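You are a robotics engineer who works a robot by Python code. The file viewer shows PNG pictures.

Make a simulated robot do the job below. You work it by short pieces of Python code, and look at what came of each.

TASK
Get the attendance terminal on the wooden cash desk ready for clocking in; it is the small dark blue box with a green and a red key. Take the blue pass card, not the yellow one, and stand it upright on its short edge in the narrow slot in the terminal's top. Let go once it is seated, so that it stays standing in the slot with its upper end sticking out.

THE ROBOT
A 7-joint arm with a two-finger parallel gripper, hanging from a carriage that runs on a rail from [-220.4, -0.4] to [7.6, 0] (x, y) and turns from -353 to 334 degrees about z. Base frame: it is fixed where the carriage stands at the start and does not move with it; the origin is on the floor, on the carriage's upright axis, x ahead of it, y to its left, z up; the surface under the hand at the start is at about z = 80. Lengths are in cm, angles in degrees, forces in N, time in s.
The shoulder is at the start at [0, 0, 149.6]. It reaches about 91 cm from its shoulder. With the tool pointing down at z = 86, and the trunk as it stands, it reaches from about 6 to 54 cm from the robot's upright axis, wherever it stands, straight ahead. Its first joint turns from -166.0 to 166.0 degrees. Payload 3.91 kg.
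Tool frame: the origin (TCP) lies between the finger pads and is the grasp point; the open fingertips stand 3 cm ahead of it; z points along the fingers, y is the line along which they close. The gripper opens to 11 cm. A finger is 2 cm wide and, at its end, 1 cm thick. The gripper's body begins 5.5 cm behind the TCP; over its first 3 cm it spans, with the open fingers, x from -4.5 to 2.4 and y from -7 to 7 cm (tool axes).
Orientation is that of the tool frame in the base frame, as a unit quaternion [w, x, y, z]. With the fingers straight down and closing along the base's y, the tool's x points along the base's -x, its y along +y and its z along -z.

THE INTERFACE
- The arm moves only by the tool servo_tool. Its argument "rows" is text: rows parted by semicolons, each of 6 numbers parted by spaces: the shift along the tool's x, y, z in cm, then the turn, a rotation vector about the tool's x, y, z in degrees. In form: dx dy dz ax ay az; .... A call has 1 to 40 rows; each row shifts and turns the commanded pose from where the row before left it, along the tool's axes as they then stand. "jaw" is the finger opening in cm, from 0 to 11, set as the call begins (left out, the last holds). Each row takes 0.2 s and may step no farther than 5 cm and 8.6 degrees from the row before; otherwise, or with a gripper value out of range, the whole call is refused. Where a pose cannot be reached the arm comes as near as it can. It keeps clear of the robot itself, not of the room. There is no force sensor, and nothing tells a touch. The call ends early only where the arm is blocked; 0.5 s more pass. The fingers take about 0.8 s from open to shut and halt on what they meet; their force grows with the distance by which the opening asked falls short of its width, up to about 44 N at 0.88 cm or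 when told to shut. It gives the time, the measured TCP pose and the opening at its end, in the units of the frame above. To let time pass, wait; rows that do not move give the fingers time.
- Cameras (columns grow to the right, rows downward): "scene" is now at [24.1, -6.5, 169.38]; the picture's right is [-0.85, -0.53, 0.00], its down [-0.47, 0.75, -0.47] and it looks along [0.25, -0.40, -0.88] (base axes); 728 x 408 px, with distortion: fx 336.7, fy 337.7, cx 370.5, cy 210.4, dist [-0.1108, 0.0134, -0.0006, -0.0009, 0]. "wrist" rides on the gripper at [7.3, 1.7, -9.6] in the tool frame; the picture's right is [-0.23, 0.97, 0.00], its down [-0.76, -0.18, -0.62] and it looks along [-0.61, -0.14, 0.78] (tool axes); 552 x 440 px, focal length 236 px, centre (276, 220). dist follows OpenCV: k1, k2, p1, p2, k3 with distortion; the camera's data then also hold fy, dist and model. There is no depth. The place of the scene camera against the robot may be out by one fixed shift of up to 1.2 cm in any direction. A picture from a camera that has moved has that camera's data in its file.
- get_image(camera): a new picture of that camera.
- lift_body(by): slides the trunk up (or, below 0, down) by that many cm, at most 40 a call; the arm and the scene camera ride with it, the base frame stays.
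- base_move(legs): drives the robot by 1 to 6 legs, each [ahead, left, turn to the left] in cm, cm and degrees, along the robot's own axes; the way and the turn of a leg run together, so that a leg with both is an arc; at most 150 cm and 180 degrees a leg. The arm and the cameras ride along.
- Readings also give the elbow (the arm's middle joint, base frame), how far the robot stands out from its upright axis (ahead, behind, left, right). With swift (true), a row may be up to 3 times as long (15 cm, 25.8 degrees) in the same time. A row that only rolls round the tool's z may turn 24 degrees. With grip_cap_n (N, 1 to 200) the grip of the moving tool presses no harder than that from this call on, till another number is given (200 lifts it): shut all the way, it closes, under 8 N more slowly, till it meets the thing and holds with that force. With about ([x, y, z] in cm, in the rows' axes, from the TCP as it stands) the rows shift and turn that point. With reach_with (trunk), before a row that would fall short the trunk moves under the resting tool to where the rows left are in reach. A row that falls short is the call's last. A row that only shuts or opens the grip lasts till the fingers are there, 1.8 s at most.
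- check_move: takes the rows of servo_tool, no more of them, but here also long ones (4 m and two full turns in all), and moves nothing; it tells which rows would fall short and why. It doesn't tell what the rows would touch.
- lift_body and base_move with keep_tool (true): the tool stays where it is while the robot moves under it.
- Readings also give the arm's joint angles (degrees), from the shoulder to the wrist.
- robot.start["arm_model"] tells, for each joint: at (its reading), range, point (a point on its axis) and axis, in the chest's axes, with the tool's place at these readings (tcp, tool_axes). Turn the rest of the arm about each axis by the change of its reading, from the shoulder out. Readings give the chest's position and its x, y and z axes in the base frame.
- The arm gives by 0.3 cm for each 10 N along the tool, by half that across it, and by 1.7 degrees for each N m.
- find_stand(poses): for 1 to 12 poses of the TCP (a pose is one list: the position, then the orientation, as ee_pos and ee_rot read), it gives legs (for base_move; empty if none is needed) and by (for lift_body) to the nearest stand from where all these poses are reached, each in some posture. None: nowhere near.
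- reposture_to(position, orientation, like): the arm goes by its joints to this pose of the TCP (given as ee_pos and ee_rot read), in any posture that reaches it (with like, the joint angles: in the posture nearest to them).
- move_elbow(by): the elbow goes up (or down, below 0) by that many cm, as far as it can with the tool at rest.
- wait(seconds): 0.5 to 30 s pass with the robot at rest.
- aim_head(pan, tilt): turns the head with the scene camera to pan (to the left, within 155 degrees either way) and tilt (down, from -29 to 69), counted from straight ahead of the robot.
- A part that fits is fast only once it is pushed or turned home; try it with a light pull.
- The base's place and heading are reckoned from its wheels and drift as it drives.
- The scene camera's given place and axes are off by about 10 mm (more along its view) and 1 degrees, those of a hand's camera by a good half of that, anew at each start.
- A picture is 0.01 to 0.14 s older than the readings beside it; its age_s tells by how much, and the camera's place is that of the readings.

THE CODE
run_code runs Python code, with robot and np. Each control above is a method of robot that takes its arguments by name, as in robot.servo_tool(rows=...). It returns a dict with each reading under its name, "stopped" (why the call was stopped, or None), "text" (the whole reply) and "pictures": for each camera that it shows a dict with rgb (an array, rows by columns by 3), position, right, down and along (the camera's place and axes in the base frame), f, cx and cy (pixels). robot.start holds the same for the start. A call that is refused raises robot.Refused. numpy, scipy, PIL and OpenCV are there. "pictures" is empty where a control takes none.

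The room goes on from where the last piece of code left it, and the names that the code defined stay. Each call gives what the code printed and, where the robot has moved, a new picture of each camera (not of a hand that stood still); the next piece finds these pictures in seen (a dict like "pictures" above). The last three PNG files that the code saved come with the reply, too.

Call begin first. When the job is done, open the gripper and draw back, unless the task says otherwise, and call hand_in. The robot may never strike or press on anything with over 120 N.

Request:
begin()

```text
The code runs in /workdir/runs/start0.
time_s: 0.0
ee_pos: [35.77, -40.78, 111.22]
ee_rot: [-0.001, 0.0, 1.0, 0.0]
opening: 11.03
joint angles: [53.3, 30.8, -6.6, 83.6, 3.7, -114.2, -46.2]
elbow: [13.2, -16.69, 120.89]
trunk travel left (down, up): [-41.8, 16.2]
robot x, y, heading: [-0.03, 0.33, 0.0]
stands out: [41.3, 9.9, 9.9, 47.9]
chest position: [-0.08, -0.02, 149.67]
chest axes: [[1.0, 0.0, 0.0], [0.0, 1.0, 0.0], [0.0, 0.0, 1.0]]
head pan, tilt: [-57.7, 62.1]
at 0 s; pictures: scene, wrist
```

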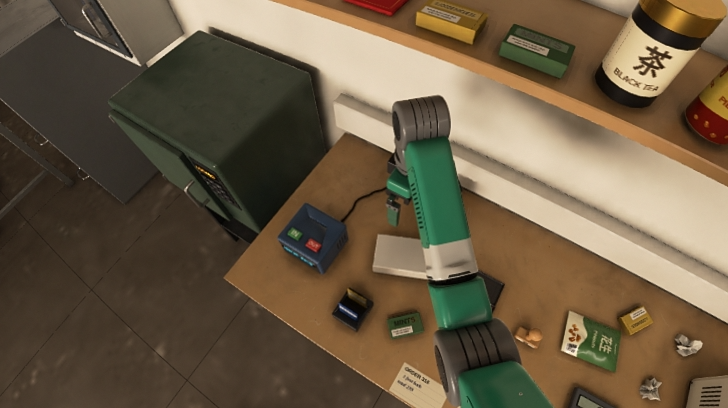

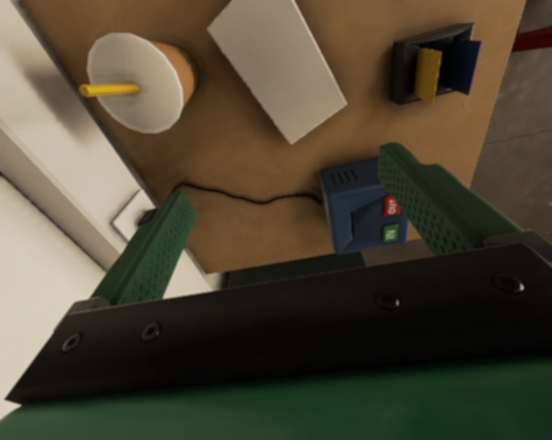

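```python
import cv2, json
from PIL import Image
s=robot.start
for k,v in s.items():
    if k!='pictures': print(k, v)
for c,p in s['pictures'].items():
    print(c,{k:v for k,v in p.items() if k!='rgb'})
im=Image.fromarray(s['pictures']['scene']['rgb']).crop((250,170,450,370)).resize((1000,1000),Image.LANCZOS); im.save('a.png')
im=Image.fromarray(s['pictures']['wrist']['rgb']).crop((290,0,552,270)).resize((1048,1080),Image.LANCZOS); im.save('b.png')
```

```text
stopped None
text time_s: 0.0
ee_pos: [35.77, -40.78, 111.22]
ee_rot: [-0.001, 0.0, 1.0, 0.0]
opening: 11.03
joint angles: [53.3, 30.8, -6.6, 83.6, 3.7, -114.2, -46.2]
elbow: [13.2, -16.69, 120.89]
trunk travel left (down, up): [-41.8, 16.2]
robot x, y, heading: [-0.03, 0.33, 0.0]
stands out: [41.3, 9.9, 9.9, 47.9]
chest position: [-0.08, -0.02, 149.67]
chest axes: [[1.0, 0.0, 0.0], [0.0, 1.0, 0.0], [0.0, 0.0, 1.0]]
head pan, tilt: [-57.7, 62.1]
time_s 0.0
ee_pos [35.77, -40.78, 111.22]
ee_rot [-0.001, 0.0, 1.0, 0.0]
opening 11.03
joint angles [53.3, 30.8, -6.6, 83.6, 3.7, -114.2, -46.2]
elbow [13.2, -16.69, 120.89]
trunk travel left (down, up) [-41.8, 16.2]
robot x, y, heading [-0.03, 0.33, 0.0]
stands out [41.3, 9.9, 9.9, 47.9]
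chest position [-0.08, -0.02, 149.67]
chest axes [[1.0, 0.0, 0.0], [0.0, 1.0, 0.0], [0.0, 0.0, 1.0]]
head pan, tilt [-57.7, 62.1]
arm_model {'at': [53.33, 30.84, -6.56, 83.59, 3.67, -114.22, -46.19], 'range': [[-164.0, 164.0], [-66.0, 124.0], [-147.0, 147.0], [2.0, 147.0], [-164.0, 164.0], [-115.0, 115.0], [-172.0, 172.0]], 'point': [[0.0, 0.0, 10.28], [0.0, 0.0, 0.0], [3.27, -4.39, -9.16], [13.14, -16.93, -28.62], [20.99, -25.46, -27.51], [35.78, -40.87, -17.9], [35.78, -40.87, -24.9]], 'axis': [[0.0, 0.0, -1.0], [-0.802, -0.5973, 0.0], [0.3062, -0.4112, -0.8586], [-0.7382, -0.672, 0.0586], [0.6315, -0.6579, 0.4103], [-0.7215, -0.6924, 0.0003], [-0.0002, -0.0002, -1.0]], 'slides': [False, False, False, False, False, False, False], 'tcp': [35.78, -40.87, -38.4], 'tool_axes': [[-1.0, -0.0003, 0.0002], [-0.0003, 1.0, -0.0002], [-0.0002, -0.0002, -1.0]]}
scene {'position': array([ 24.1 ,  -6.5 , 169.38]), 'right': array([-0.8454, -0.5341,  0.    ]), 'down': array([-0.4722,  0.7474, -0.4674]), 'along': array([ 0.2496, -0.3951, -0.8841]), 'f': 336.7, 'cx': 370.5, 'cy': 210.4, 'fy': 337.7, 'dist': array([-0.1108,  0.0134, -0.0006, -0.0009,  0.    ]), 'model': 'radial', 'age_s': 0.036}
wrist {'position': array([ 28.53, -39.14, 120.74]), 'right': array([ 2.280e-01,  9.736e-01, -6.000e-04]), 'down': array([ 0.7622, -0.1781,  0.6224]), 'along': array([ 0.6059, -0.1425, -0.7826]), 'f': 235.8, 'cx': 276.0, 'cy': 220.0, 'age_s': 0.021}
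at 0 s; pictures: a.png, b.png
```

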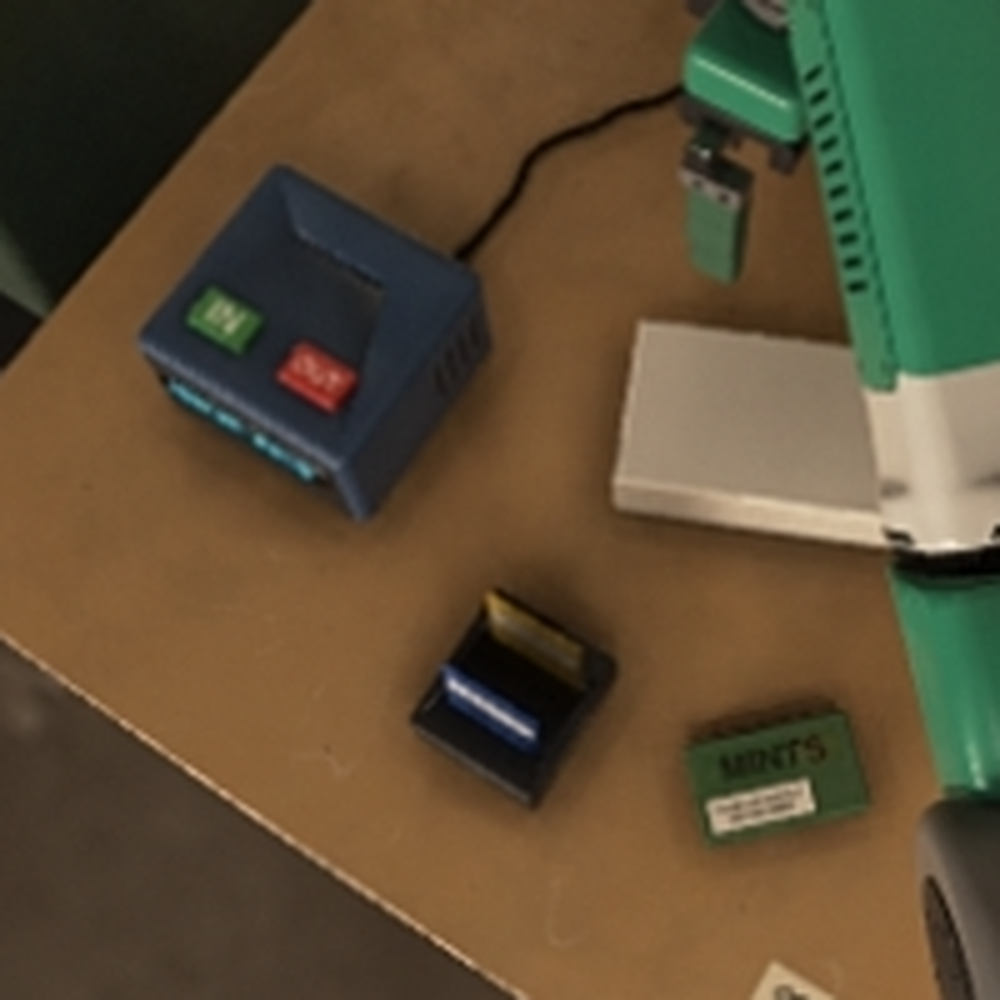

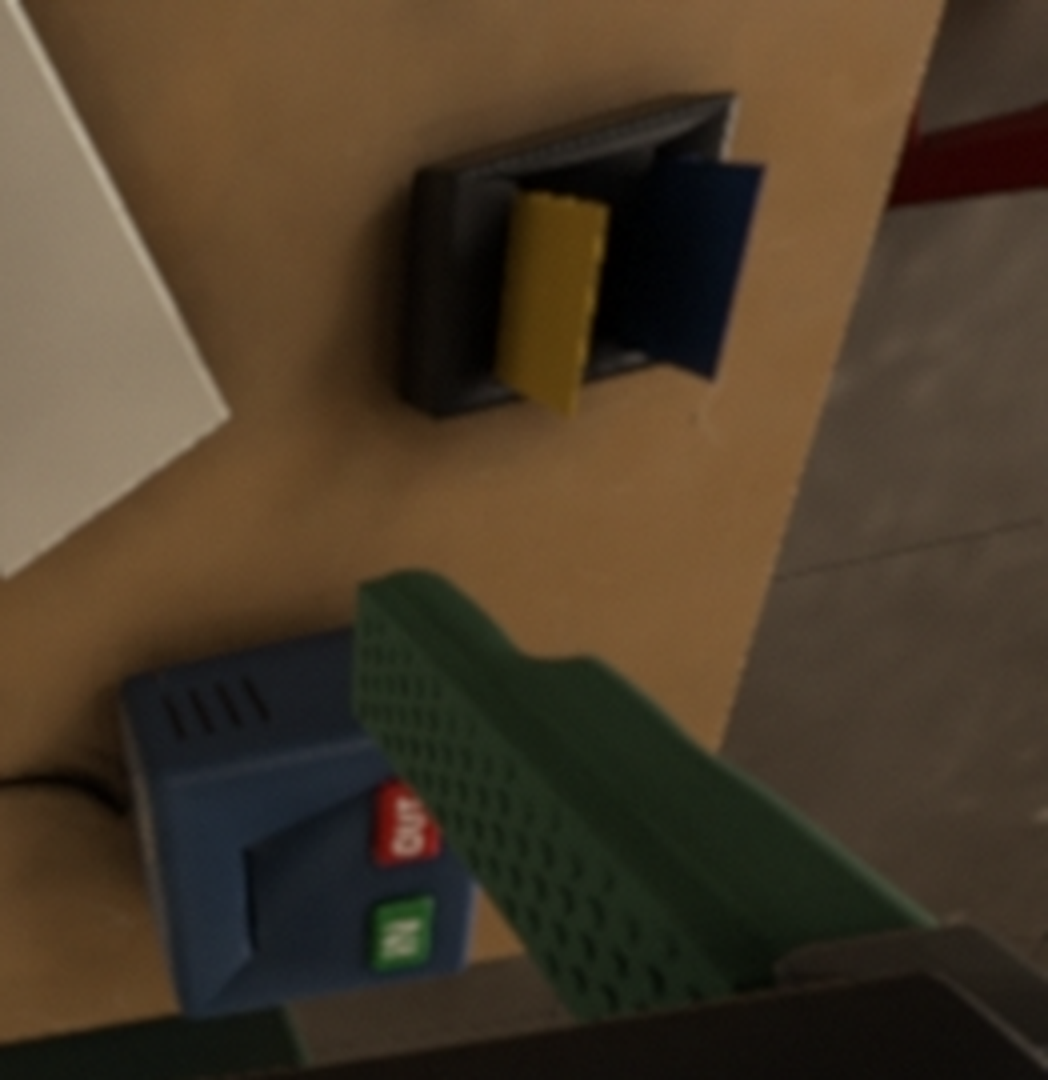

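```python
from scipy.spatial.transform import Rotation as Rot
from scipy.optimize import least_squares
np.set_printoptions(precision=2,suppress=True,linewidth=150)
def camR(p): return np.array([p['right'],p['down'],p['along']],float).T
def Kd(p):
    K=np.array([[p['f'],0,p['cx']],[0,p.get('fy',p['f']),p['cy']],[0,0,1]],float)
    d=np.array(p.get('dist',np.zeros(5)),float)
    return K,d
def ray(p,uv):
    K,d=Kd(p)
    x=cv2.undistortPoints(np.array([[uv]],float),K,d)[0,0]
    v=camR(p)@np.array([x[0],x[1],1]); return np.array(p['position'],float),v/np.linalg.norm(v)
def proj(p,X):
    K,d=Kd(p); X=np.atleast_2d(X).astype(float)
    Xc=(X-np.array(p['position']))@camR(p)
    return cv2.projectPoints(Xc,np.zeros(3),np.zeros(3),K,d)[0][:,0]
def onz(p,uv,z):
    o,v=ray(p,uv); return o+v*(z-o[2])/v[2]
def tri(obs):
    A=np.zeros((3,3));b=np.zeros(3)
    for p,uv in obs:
        o,v=ray(p,uv);M=np.eye(3)-np.outer(v,v);A+=M;b+=M@o
    X=np.linalg.solve(A,b)
    return X,[np.round(proj(p,X)[0]-np.array(uv),1) for p,uv in obs]
S0=s['pictures']['scene'];W0=s['pictures']['wrist']
def sc(x,y): return (250+x/5-.5,170+y/5-.5)
def wr(x,y): return (290+x/4-.5,y/4-.5)
for n,a,b in [('blue top +x',(445,665),(714,381)),('blue top -x',(540,722),(764,166)),('yel +x',(490,592),(574,417)),('yel -x',(583,645),(608,205)),
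  ('IN',(226,318),(402,935)),('OUT',(318,378),(405,825)),('slot +x',(296,236),(252,955)),('slot -x',(383,290),(248,848)),('term back -x',(472,272),(165,778)),('term back +x',(280,165),(190,1015)),('box',(640,322),(5,578)),('box2',(614,485),(230,413))]:
    print(n,*tri([(S0,sc(*a)),(W0,wr(*b))]))
print(onz(S0,(224,277),80),onz(S0,(345,133),80),onz(S0,(350,383),80))
```

```text
blue top +x [ 39.96 -17.5   88.38] [array([0.6, 0.6]), array([-0.5,  1.7])]
blue top -x [ 34.55 -17.68  88.57] [array([0.8, 0.7]), array([-0.6,  2.7])]
yel +x [ 40.07 -21.59  88.49] [array([0.7, 0.7]), array([-0.5,  2. ])]
yel -x [ 34.61 -21.78  88.84] [array([1.3, 1. ]), array([-0.6,  4.3])]
IN [ 59.69 -25.98  89.91] [array([-0.1, -0.4]), array([ 0.3, -0.5])]
OUT [ 53.89 -26.03  89.46] [array([-0.3, -0.7]), array([ 0.5, -1.1])]
slot +x [ 59.95 -32.13  89.19] [array([-0.2, -1.1]), array([ 0.8, -1.4])]
slot -x [ 54.21 -32.08  88.76] [array([-0.2, -0.6]), array([ 0.5, -1. ])]
term back -x [ 50.6  -35.32  88.39] [array([0.3, 0.8]), array([-0.6,  1.3])]
term back +x [ 63.3  -35.14  89.18] [array([-0.1, -1. ]), array([ 0.8, -1.2])]
box [ 43.   -40.06  82.6 ] [array([-0.1, -0.1]), array([ 0. , -0.3])]
box2 [ 38.84 -30.95  83.23] [array([0.4, 0.4]), array([-0.1,  1.2])]
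[72.61 -7.   80.  ] [ 72.78 -67.15  80.  ] [28.32 -3.93 80.  ]
at 0 s; pictures: none, as the robot has not moved
```

```python
q0=[0,0,1,0]
poses=[[37.3,-17.6,89,*q0],[37.3,-17.6,105,*q0],[57,-32,92,*q0],[57,-32,106,*q0],[57,-32,112,*q0]]
r=robot.find_stand(poses=poses); print(r['text'])
print(robot.check_move(rows="0 23 0 0 0 0; 0 0 22 0 0 0; 0 0 -15 0 0 0; -21 -14 0 0 0 0; 0 0 12 0 0 0")['text'])
for z in [120,130,140]:
    print(z,onz(S0,(275,0),z),onz(S0,(727,178),z))
```

```text
legs: [[7.27, 0.01, 0.0]]
by: -20.0
would fall short: row 5 (row 5: the arm is stretched; short by 9.8 cm and 0.0 degrees; the last pose is in reach with the trunk moved by -10.0 cm; with reach_with the robot looks for a place from which the rows are in reach)
120 [ 93.68 -68.72 120.  ] [-19.85 -73.91 120.  ]
130 [ 79.59 -56.12 130.  ] [-10.95 -60.26 130.  ]
140 [ 65.5  -43.52 140.  ] [ -2.05 -46.61 140.  ]
at 0 s; pictures: scene, wrist
```

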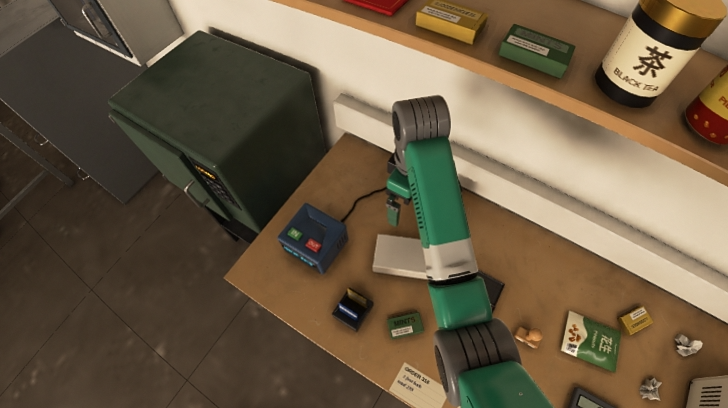

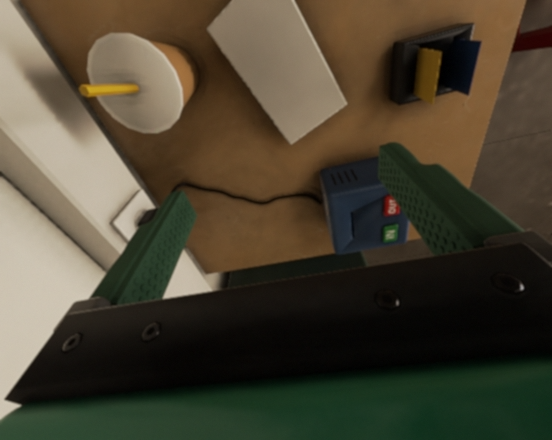

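```python
state={'r':s}
def q2R(q): return Rot.from_quat([q[1],q[2],q[3],q[0]]).as_matrix()
def cur(): r=state['r']; return np.array(r['ee_pos'],float),q2R(r['ee_rot'])
def show(r):
    print('t',r['time_s'],'pos',r['ee_pos'],'rot',r['ee_rot'],'open',r['opening'],'stopped',r['stopped'],'j',r['joint angles'],'elbow',r['elbow'])
def rows_to(p0,R0,p1,R1,step=3.0,astep=6.0):
    dp=np.array(p1,float)-p0; rv=Rot.from_matrix(R0.T@R1).as_rotvec()
    n=int(max(1,np.ceil(np.linalg.norm(dp)/step),np.ceil(np.degrees(np.linalg.norm(rv))/astep)))
    out=[];R=R0.copy()
    for i in range(n):
        d=R.T@dp/n; out.append(list(d)+list(np.degrees(rv)/n)); R=R@Rot.from_rotvec(rv/n).as_matrix()
    return out
def fmt(rows): return '; '.join(' '.join('%.4f'%x for x in r) for r in rows)
Rdown=np.diag([-1.,1,-1])
def go(p,R=None,step=3.0,astep=6.0,quiet=False,**kw):
    p0,R0=cur()
    if R is None: R=Rdown
    r=robot.servo_tool(rows=fmt(rows_to(p0,R0,p,R,step,astep)),**kw); state['r']=r
    if not quiet: show(r)
    return r
def do(r): state['r']=r; show(r); return r
def crop(p,box,k,name,gain=1.0,gamma=1.0):
    a=p['rgb'].astype(float)/255
    a=(np.clip(a*gain,0,1)**gamma*255).astype(np.uint8)
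    im=Image.fromarray(a).crop(box); im=im.resize((im.width*k,im.height*k),Image.BICUBIC); im.save(name); return im
r=go([36,-22,108])
print(r['pictures'].keys())
r=do(robot.base_move(legs=[[7,0,0]],keep_tool=True))
r=do(robot.lift_body(by=-10,keep_tool=True))
print(r['text'])
```

```text
t 2.0 pos [35.89, -22.15, 108.01] rot [-0.001, 0.0, 1.0, -0.001] open 11.03 stopped None j [86.3, 21.0, -66.1, 108.3, 21.2, -115.5, -12.1] elbow [4.53, -14.01, 116.94]
dict_keys([])
t 4.1 pos [35.94, -22.16, 107.99] rot [-0.001, 0.0, 1.0, 0.0] open 11.03 stopped None j [116.0, 22.8, -92.4, 118.9, 25.4, -115.5, -11.8] elbow [4.59, -13.74, 116.56]
t 6.3 pos [36.02, -22.06, 108.07] rot [-0.001, 0.0, 1.0, 0.0] open 11.03 stopped None j [104.4, 48.0, -87.7, 126.9, 55.1, -115.3, 13.5] elbow [4.12, -26.56, 115.62]
time_s: 6.3
ee_pos: [36.02, -22.06, 108.07]
ee_rot: [-0.001, 0.0, 1.0, 0.0]
opening: 11.03
joint angles: [104.4, 48.0, -87.7, 126.9, 55.1, -115.3, 13.5]
elbow: [4.12, -26.56, 115.62]
trunk travel left (down, up): [-31.8, 26.2]
robot x, y, heading: [7.43, 0.57, -0.1]
stands out: [33.8, 10.5, 9.4, 34.4]
chest position: [7.11, 0.01, 139.54]
chest axes: [[1.0, 0.0, 0.0], [0.0, 1.0, 0.0], [0.0, 0.0, 1.0]]
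head pan, tilt: [-57.7, 62.1]
at 6 s; pictures: scene, wrist
```

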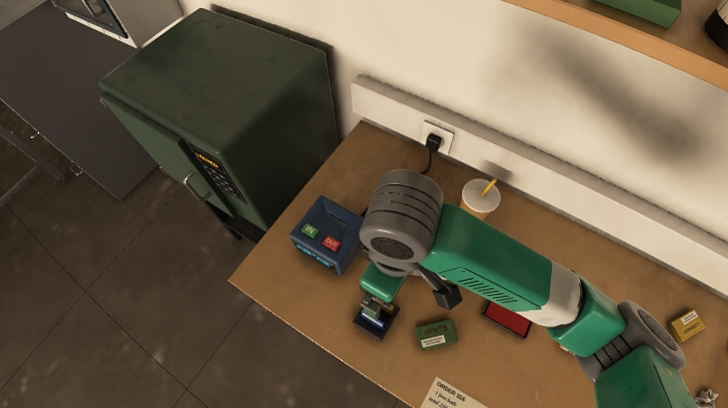

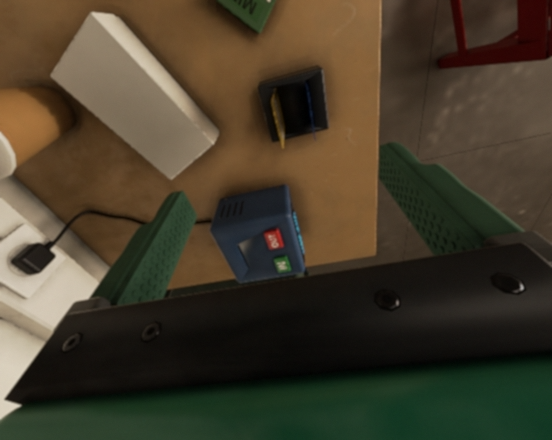

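```python
V={}
def snap(name,cams=('wrist','scene')):
    for c in cams:
        V[name+'_'+c[0]]=robot.get_image(camera=c)['pictures'][c]
    V[name+'_pose']=cur()
snap('A')
r=go([57,-30,103])
snap('B')
crop(V['B_w'],(150,50,400,300),4,'a.png',gamma=0.7)
```

```text
t 8.3 pos [56.86, -29.97, 103.09] rot [-0.002, 0.0, 1.0, 0.001] open 11.03 stopped None j [68.6, 65.6, -82.8, 74.1, 64.8, -90.0, 4.0] elbow [22.29, -29.05, 125.43]
at 8 s; pictures: scene, wrist, a.png
```

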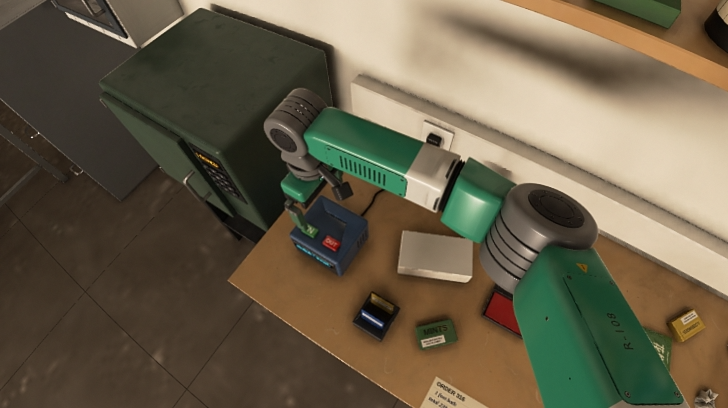

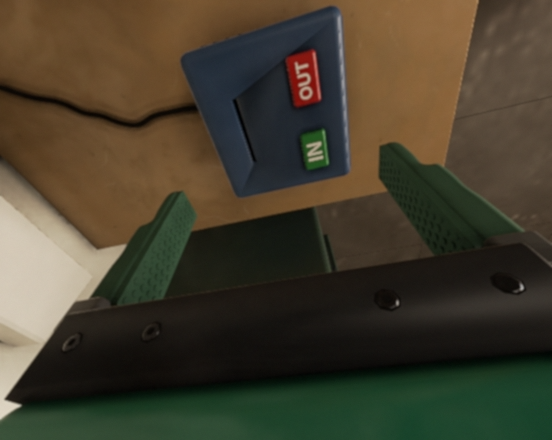

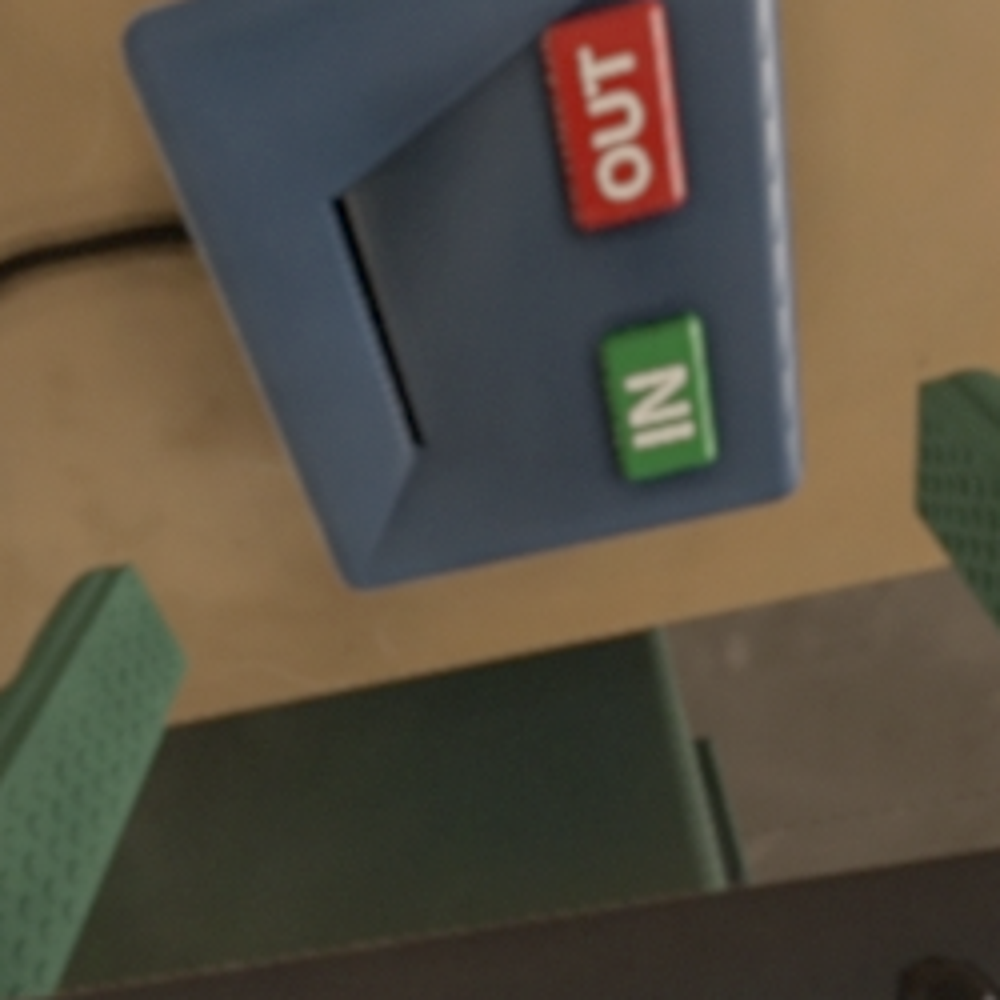

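```python
def Rz(a): return Rot.from_euler('z',a,degrees=True).as_matrix()
def Ry(a): return Rot.from_euler('y',a,degrees=True).as_matrix()
def Rx(a): return Rot.from_euler('x',a,degrees=True).as_matrix()
views={'C':([55,-33.5,97],Rdown),'D':([51,-29,98],Rdown),'E':([55,-36,100],Rdown),'F':([55,-30,98],Rz(-40)@Rdown),'G':([57,-29,98],Rz(-85)@Rdown),'H':([55,-33,98],Rz(40)@Rdown)}
for n,(p,R) in views.items():
    r=go(p,R)
    if r['stopped']: break
    robot.wait(seconds=0.5); state['r']=robot.wait(seconds=0.5)
    snap(n)
ims=[V[n+'_w']['rgb'] for n in views if n+'_w' in V]
Image.fromarray(np.vstack([np.hstack(ims[:3]),np.hstack(ims[3:])])).save('a.png')
```

```text
t 9.4 pos [54.98, -33.58, 96.92] rot [0.0, 0.0, 1.0, -0.002] open 11.03 stopped None j [70.4, 62.2, -85.5, 67.2, 62.4, -83.1, -2.7] elbow [21.21, -28.58, 123.3]
t 11.4 pos [51.03, -28.89, 98.14] rot [0.001, -0.001, 1.0, -0.002] open 11.03 stopped None j [79.2, 59.9, -89.6, 85.4, 59.7, -87.8, 6.6] elbow [16.79, -29.29, 121.83]
t 13.5 pos [55.14, -36.16, 99.79] rot [0.0, -0.001, 1.0, 0.001] open 11.03 stopped None j [70.3, 65.2, -83.7, 64.7, 65.1, -84.9, -6.0] elbow [21.48, -29.43, 125.02]
t 16.4 pos [55.01, -30.06, 98.14] rot [0.001, 0.344, 0.939, 0.002] open 11.03 stopped None j [71.2, 58.0, -81.3, 74.8, 57.0, -88.9, 41.5] elbow [20.49, -27.62, 121.44]
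t 19.4 pos [56.95, -28.91, 97.9] rot [-0.002, 0.677, 0.736, 0.001] open 11.03 stopped None j [65.9, 54.9, -74.0, 70.7, 52.1, -91.3, 84.6] elbow [22.61, -25.57, 119.95]
t 25.0 pos [55.11, -33.07, 97.99] rot [0.0, -0.342, 0.94, 0.001] open 11.03 stopped None j [70.8, 65.3, -89.3, 68.6, 66.7, -81.8, -40.7] elbow [21.18, -29.17, 124.75]
at 26 s; pictures: scene, wrist, a.png
```

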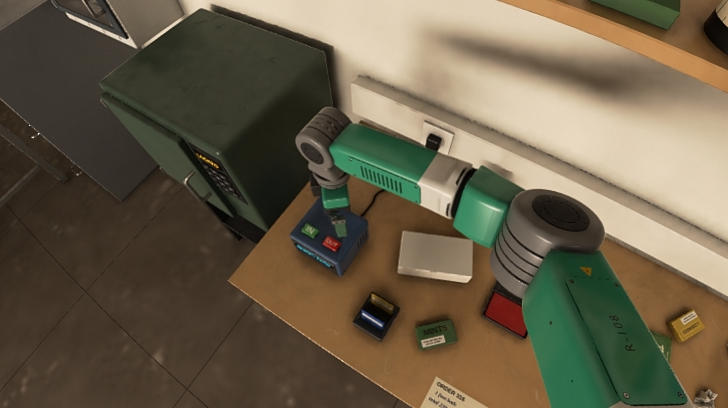

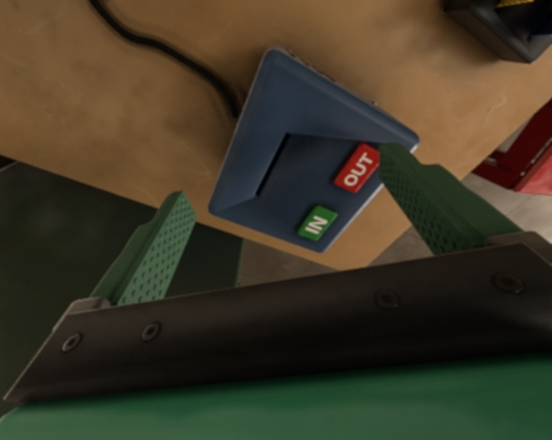

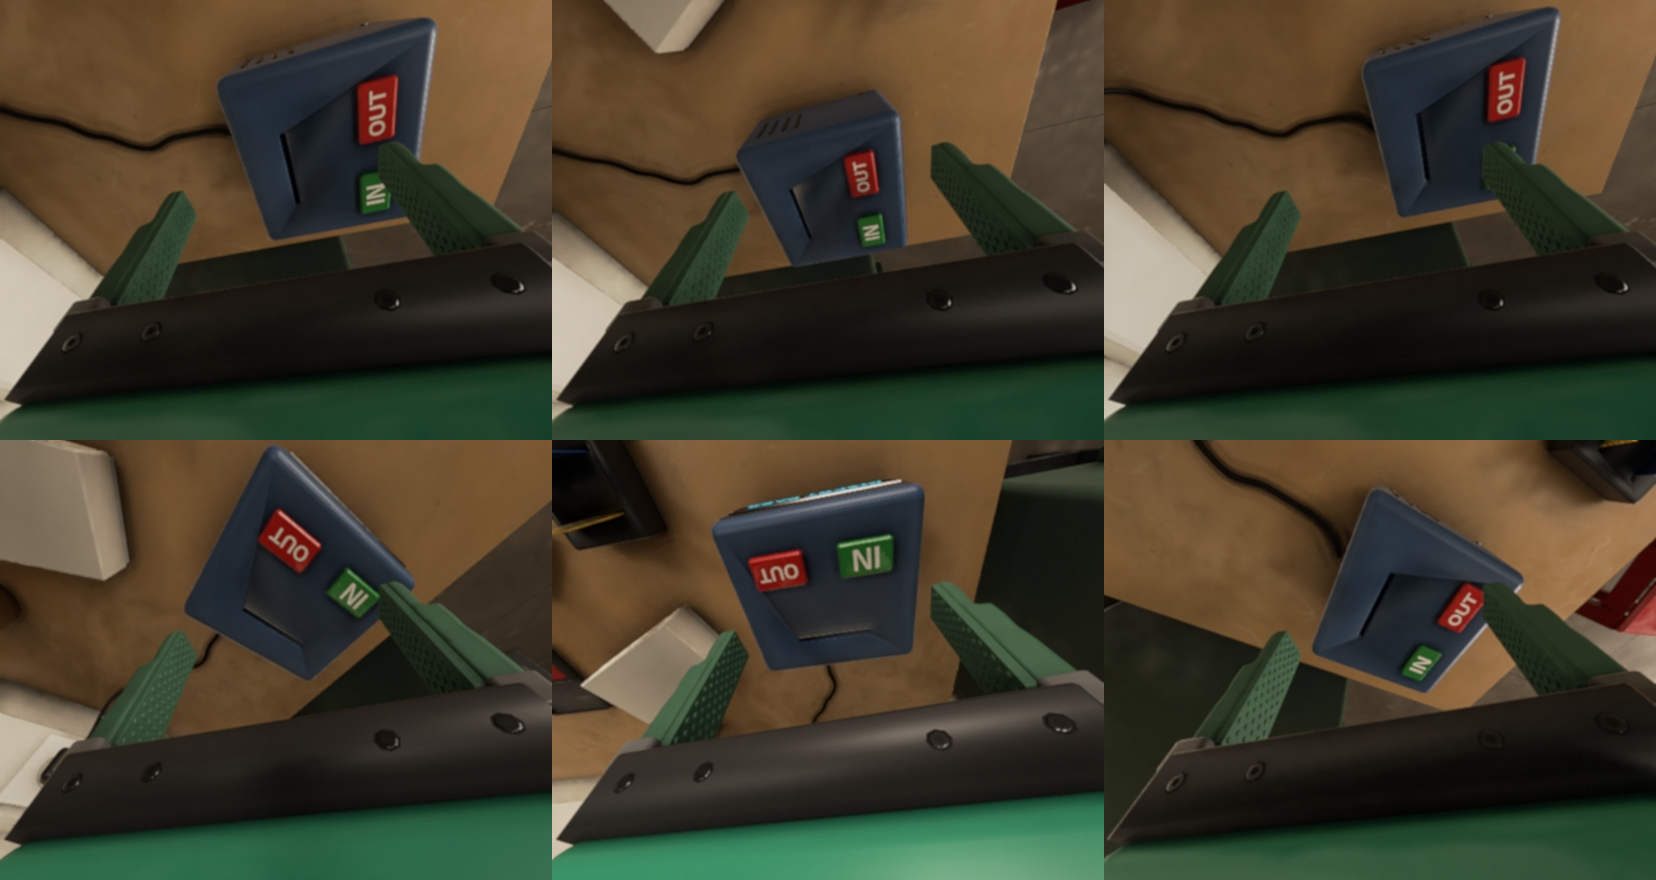

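```python
obs={'B':[(234.5,99),(254.5,161)],'C':[(283,133),(298,203)],'D':[(793-552,188),(809-552,237)],'E':[(1419-1104,113),(1428-1104,180)],'F':[(243,609-440),(301,643-440)],'G':[(798-552,639-440),(874-552,630-440)],'H':[(288,133),(258,195)]}
for k in range(2):
    print(tri([(V[n+'_w'],o[k]) for n,o in obs.items()]))
def rect(p,x0,x1,y0,y1,z,res=0.02):
    xs=np.arange(x0,x1,res); ys=np.arange(y1,y0,-res)
    X,Y=np.meshgrid(xs,ys); P=np.stack([X.ravel(),Y.ravel(),np.full(X.size,z)],1)
    K,d=Kd(p); Xc=(P-np.array(p['position']))@camR(p)
    x=Xc[:,0]/Xc[:,2];y=Xc[:,1]/Xc[:,2];r2=x*x+y*y
    g=1+d[0]*r2+d[1]*r2*r2
    xd=x*g+2*d[2]*x*y+d[3]*(r2+2*x*x); yd=y*g+d[2]*(r2+2*y*y)+2*d[3]*x*y
    u=(K[0,0]*xd+K[0,2]).reshape(X.shape).astype(np.float32);v=(K[1,1]*yd+K[1,2]).reshape(X.shape).astype(np.float32)
    return cv2.remap(p['rgb'],u,v,cv2.INTER_CUBIC)
def gam(a,g=0.6): return ((a/255.)**g*255).astype(np.uint8)
tiles=[]
for n,o in obs.items():
    c=np.mean(o,0).astype(int)
    t=V[n+'_w']['rgb'][c[1]-48:c[1]+48,c[0]-48:c[0]+48]
    t=cv2.resize(gam(t),None,fx=5,fy=5,interpolation=cv2.INTER_CUBIC); cv2.putText(t,n+str(c-48),(5,20),0,0.7,(255,255,255),2); tiles.append(t)
tiles.append(np.zeros_like(tiles[0]))
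Image.fromarray(np.vstack([np.hstack(tiles[:4]),np.hstack(tiles[4:])])).save('a.png')
for n in obs: 
    p=V[n+'_w'];P,R=V[n+'_pose']; print(n,R.T@(p['position']-P),(R.T@camR(p)).T.ravel().round(3).tolist())
```

```text
(array([ 53.43, -32.74,  89.81]), [array([1.7, 0.7]), array([0. , 0.6]), array([-1.9,  0.1]), array([-3. ,  1.7]), array([-1.8, -0.8]), array([-1.3, -1.6]), array([1.4, 2.4])])
(array([ 59.73, -32.72,  89.51]), [array([1.9, 2. ]), array([0.2, 0.2]), array([1.9, 0.3]), array([-3.5,  2.3]), array([-1.7,  0.6]), array([-6.9, -3.3]), array([-2. ,  1.5])])
B [ 7.15  1.73 -9.66] [-0.228, 0.974, 0.001, -0.761, -0.177, -0.624, -0.608, -0.143, 0.781]
C [ 7.12  1.65 -9.6 ] [-0.228, 0.974, -0.0, -0.761, -0.179, -0.623, -0.607, -0.142, 0.782]
D [ 7.33  1.73 -9.54] [-0.228, 0.974, -0.0, -0.761, -0.178, -0.624, -0.608, -0.142, 0.781]
E [ 7.2   1.81 -9.52] [-0.227, 0.974, 0.0, -0.762, -0.177, -0.623, -0.607, -0.142, 0.782]
F [ 7.43  1.69 -9.53] [-0.226, 0.974, 0.001, -0.76, -0.176, -0.626, -0.609, -0.142, 0.78]
G [ 7.12  1.56 -9.63] [-0.229, 0.974, 0.001, -0.76, -0.178, -0.626, -0.609, -0.144, 0.78]
H [ 7.31  1.73 -9.61] [-0.226, 0.974, -0.002, -0.76, -0.178, -0.625, -0.609, -0.14, 0.781]
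at 26 s; pictures: a.png
```

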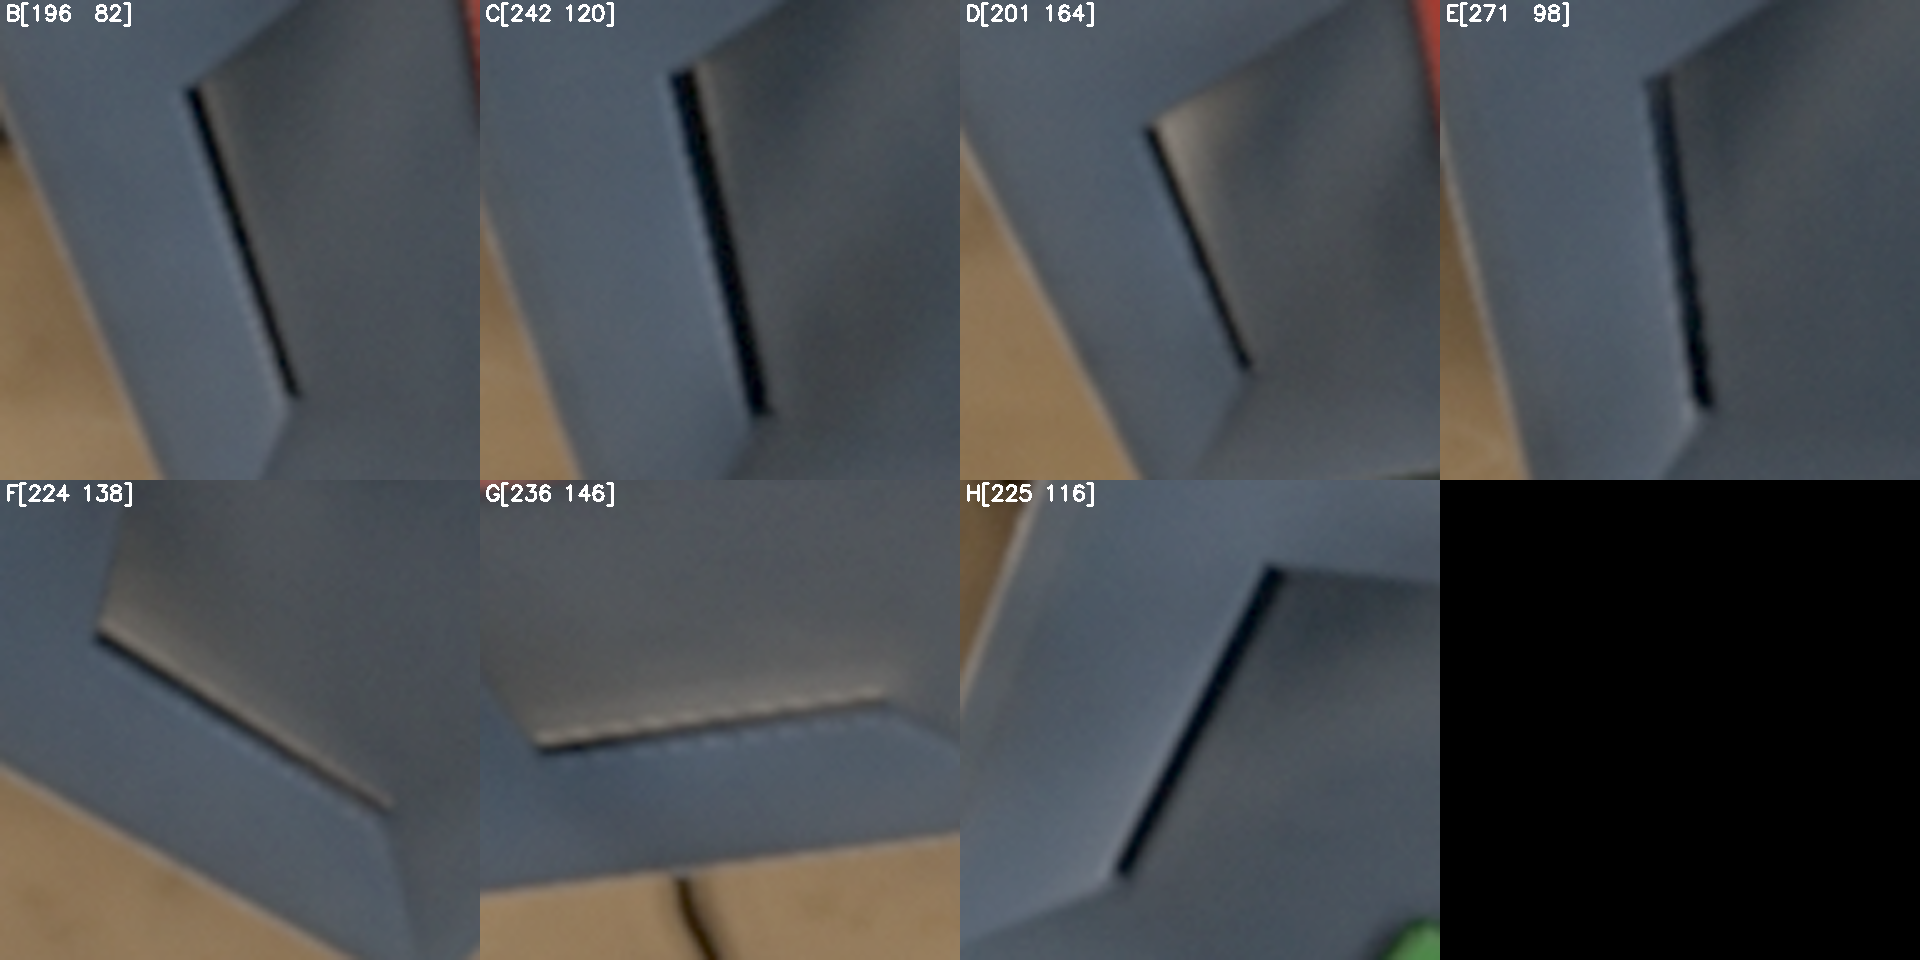

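```python
org={'B':(196,82,0,0),'C':(242,120,480,0),'D':(201,164,960,0),'E':(271,98,1440,0),'F':(224,138,0,480),'G':(236,146,480,480),'H':(225,116,960,480)}
raw={'B':[(192,88),(294,398)],'C':[(681,70),(761,416)],'D':[(1150,125),(1248,371)],'E':[(1657,78),(1705,409)],'F':[(97,631),(392,810)],'G':[(536,747),(887,700)],'H':[(1276,567),(1121,877)]}
OBS={}
for n,(x0,y0,ox,oy) in org.items():
    for k in range(2):
        x,y=raw[n][k]; OBS.setdefault('s%d'%k,{})[n]=np.array([x0+(x-ox+.5)/5-.5,y0+(y-oy+.5)/5-.5])
o0={'B':(305,80),'C':(377,112),'D':(863-552,177),'E':(1507-1104,91),'F':(290,545-440),'G':(779-552,574-440),'H':(357,169)}
i0={'B':(316,151),'C':(375,194),'D':(872-552,232),'F':(353,596-440),'G':(866-552,559-440),'H':(316,224)}
Xo,_=tri([(V[n+'_w'],u) for n,u in o0.items()]);Xi,_=tri([(V[n+'_w'],u) for n,u in i0.items()]);print(Xo,Xi)
def track(name,X,names,ref,hx=1.3,hy=0.75,res=0.02,cams=None):
    cams=cams or {n:V[n+'_w'] for n in names}
    T=rect(cams[ref],X[0]-hx,X[0]+hx,X[1]-hy,X[1]+hy,X[2],res).astype(np.float32).sum(2)
    m=0.8;out={}
    for n in names:
        I=rect(cams[n],X[0]-hx-m,X[0]+hx+m,X[1]-hy-m,X[1]+hy+m,X[2],res).astype(np.float32).sum(2)
        c=cv2.matchTemplate(I,T,cv2.TM_CCOEFF_NORMED);_,mv,_,l=cv2.minMaxLoc(c)
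        d=np.array([l[0]*res-m,-(l[1]*res-m),0]); out[n]=proj(cams[n],X+d)[0]; print(name,n,round(mv,2),d[:2],end=' | ')
    print(); OBS[name]=out
track('out',Xo,list(o0),'C',1.1,0.55); track('in',Xi,list(i0),'B',0.8,0.55)
def corr(p,h):
    q=dict(p);C=camR(p);C2=C@Rot.from_rotvec(np.radians(h[3:6])).as_matrix()
    q['position']=np.array(p['position'])+C@h[:3];q['right'],q['down'],q['along']=C2.T
    if len(h)>6: q['f']=p['f']*(1+h[6]/100)
    return q
def BA(OBS,verbose=True):
    names=list(OBS);X0=np.array([tri([(V[n+'_w'],u) for n,u in OBS[k].items()])[0] for k in names])
    def f(x):
        h=x[:6];X=x[6:].reshape(-1,3);res=[]
        cams={n:corr(V[n+'_w'],h) for k in names for n in OBS[k]}
        for k,Xk in zip(names,X):
            for n,u in OBS[k].items(): res+=list((proj(cams[n],Xk)[0]-u)/0.5)
        return np.r_[res,h[:3]/0.5,h[3:]/0.6]
    o=least_squares(f,np.r_[np.zeros(6),X0.ravel()],loss='soft_l1')
    cov=np.linalg.inv(o.jac.T@o.jac);sd=np.sqrt(np.diag(cov))
    h=o.x[:6];X=dict(zip(names,o.x[6:].reshape(-1,3)))
    if verbose:
        print('h',h,'sd',sd[:6])
        for i,k in enumerate(names): print(k,X[k],sd[6+3*i:9+3*i],{n:(proj(corr(V[n+'_w'],h),X[k])[0]-u).round(1).tolist() for n,u in OBS[k].items()})
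    return h,X
h,X=BA(OBS)
```

```text
[ 53.32 -26.58  90.44] [ 59.64 -26.52  90.36]
out B 0.98 [-0.1  -0.16] | out C 1.0 [ 0. -0.] | out D 0.95 [ 0.04 -0.04] | out E 0.99 [-0.12  0.2 ] | out F 0.99 [0.16 0.1 ] | out G 0.99 [ 0.16 -0.22] | out H 0.98 [-0.12 -0.08] | 
in B 1.0 [ 0. -0.] | in C 0.99 [0.16 0.16] | in D 0.97 [0.2 0.1] | in F 0.99 [0.28 0.24] | in G 0.97 [ 0.3  -0.08] | in H 0.99 [0.08 0.1 ] | 
h [-0.05  0.19 -0.02 -0.59 -0.41  0.77] sd [0.14 0.34 0.41 0.31 0.4  0.24]
s0 [ 53.55 -32.92  90.4 ] [0.04 0.03 0.53] {'B': [0.3, -0.4], 'C': [0.4, -0.3], 'D': [-0.0, 0.5], 'E': [-2.2, -0.1], 'F': [-0.9, 1.9], 'G': [1.1, -0.5], 'H': [0.2, 0.1]}
s1 [ 59.53 -32.91  90.38] [0.07 0.04 0.53] {'B': [0.6, -0.1], 'C': [0.7, -0.2], 'D': [0.5, 0.1], 'E': [-2.1, 0.9], 'F': [-2.9, 0.8], 'G': [-0.9, -0.8], 'H': [-0.5, 0.0]}
out [ 53.5  -26.85  91.12] [0.04 0.04 0.53] {'B': [0.6, -0.5], 'C': [0.7, -0.6], 'D': [0.1, 0.8], 'E': [-1.7, 0.4], 'F': [-1.8, 1.6], 'G': [0.0, -0.7], 'H': [-0.1, -0.1]}
in [ 59.77 -26.76  91.14] [0.04 0.04 0.53] {'B': [0.3, -0.2], 'C': [0.4, -0.3], 'D': [0.0, 0.5], 'F': [-1.5, 1.7], 'G': [0.4, -0.2], 'H': [0.1, -0.5]}
at 26 s; pictures: none, as the robot has not moved
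```

```python
r=go([52,-28,103],Rdown)
views={'I':([37,-21,100],Rdown),'J':([33,-14,98],Rdown),'K':([36,-14.5,97],Rz(-35)@Rdown),'L':([37,-15,98],Rz(-80)@Rdown),'M':([36,-18,97],Rdown)}
for n,(p,R) in views.items():
    r=go(p,R)
    if r['stopped']: break
    state['r']=robot.wait(seconds=0.5)
    snap(n)
ims=[gam(V[n+'_w']['rgb'],0.7) for n in views if n+'_w' in V]; ims.append(np.zeros_like(ims[0]))
Image.fromarray(np.vstack([np.hstack(ims[:3]),np.hstack(ims[3:])])).save('a.png')
```

```text
t 27.9 pos [51.85, -27.97, 102.89] rot [-0.001, 0.001, 1.0, 0.0] open 11.03 stopped None j [78.0, 63.4, -87.1, 88.8, 63.4, -92.2, 9.7] elbow [17.24, -30.54, 123.86]
t 29.6 pos [37.17, -21.04, 100.11] rot [0.002, -0.004, 1.0, -0.002] open 11.03 stopped None j [104.3, 56.9, -104.6, 120.5, 54.2, -95.3, 18.5] elbow [3.34, -29.23, 119.6]
t 31.2 pos [33.04, -13.89, 97.91] rot [-0.001, 0.001, 1.0, 0.001] open 11.03 stopped None j [109.5, 53.9, -116.5, 130.3, 46.8, -96.1, 27.3] elbow [1.09, -27.11, 117.25]
t 33.4 pos [35.68, -14.75, 96.97] rot [0.001, 0.302, 0.953, 0.0] open 11.03 stopped None j [110.0, 43.1, -110.9, 125.0, 40.7, -102.5, 53.5] elbow [2.1, -23.16, 112.58]
t 36.0 pos [37.03, -14.92, 98.16] rot [-0.001, 0.643, 0.766, -0.002] open 11.03 stopped None j [103.9, 47.5, -107.9, 123.9, 45.7, -101.1, 102.6] elbow [4.31, -25.27, 114.88]
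t 39.6 pos [35.96, -17.84, 97.03] rot [-0.001, 0.0, 1.0, 0.001] open 11.03 stopped None j [99.2, 67.3, -116.0, 121.8, 56.8, -81.9, 30.5] elbow [5.03, -32.08, 124.83]
at 40 s; pictures: scene, wrist, a.png
```

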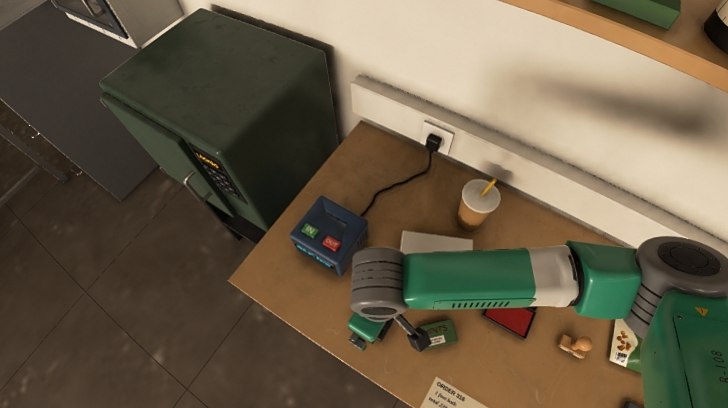

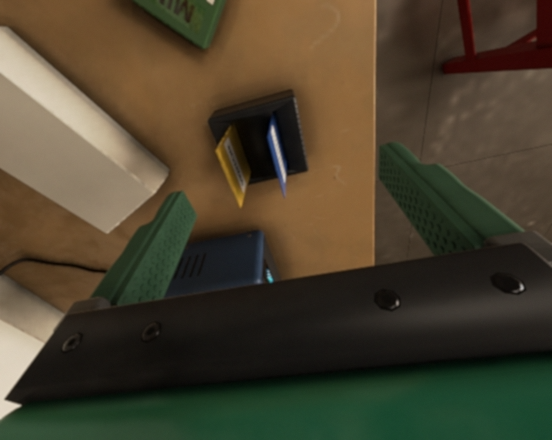

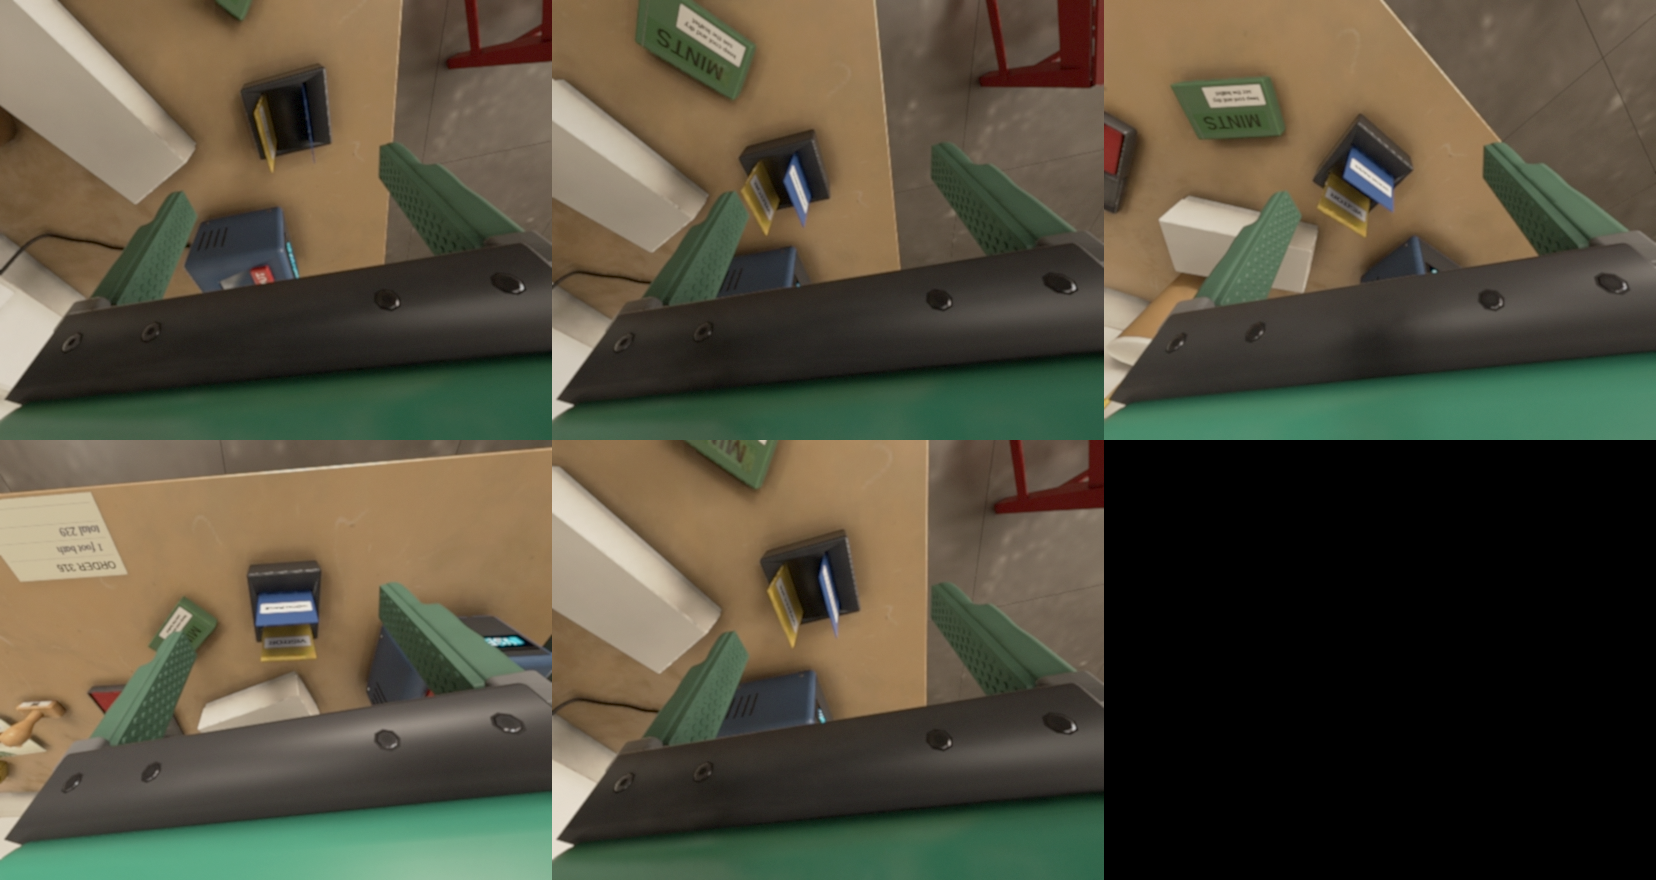

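```python
def tile(p,c,half,k,label='',g=0.6):
    x0,y0=int(c[0])-half,int(c[1])-half
    t=np.array(Image.fromarray(p['rgb']).crop((x0,y0,x0+2*half,y0+2*half)))
    t=cv2.resize(gam(t,g),None,fx=k,fy=k,interpolation=cv2.INTER_CUBIC); cv2.putText(t,label+' %d,%d'%(x0,y0),(5,20),0,0.7,(255,255,255),2); return t
cs={'I':(290,125),'J':(232,185),'K':(255,185),'L':(286,175),'M':(258,155),'A':(298,108)}
T=[tile(V[n+'_w'],c,60,5,n) for n,c in cs.items()]
Image.fromarray(np.vstack([np.hstack(T[:3]),np.hstack(T[3:])])).save('a.png')
Image.fromarray(np.hstack([tile(V['L_w'],(175,220),45,8,'L'),tile(V['L_w'],(405,175),45,8,'L')])).save('b.png')
```

```text
at 40 s; pictures: a.png, b.png
```

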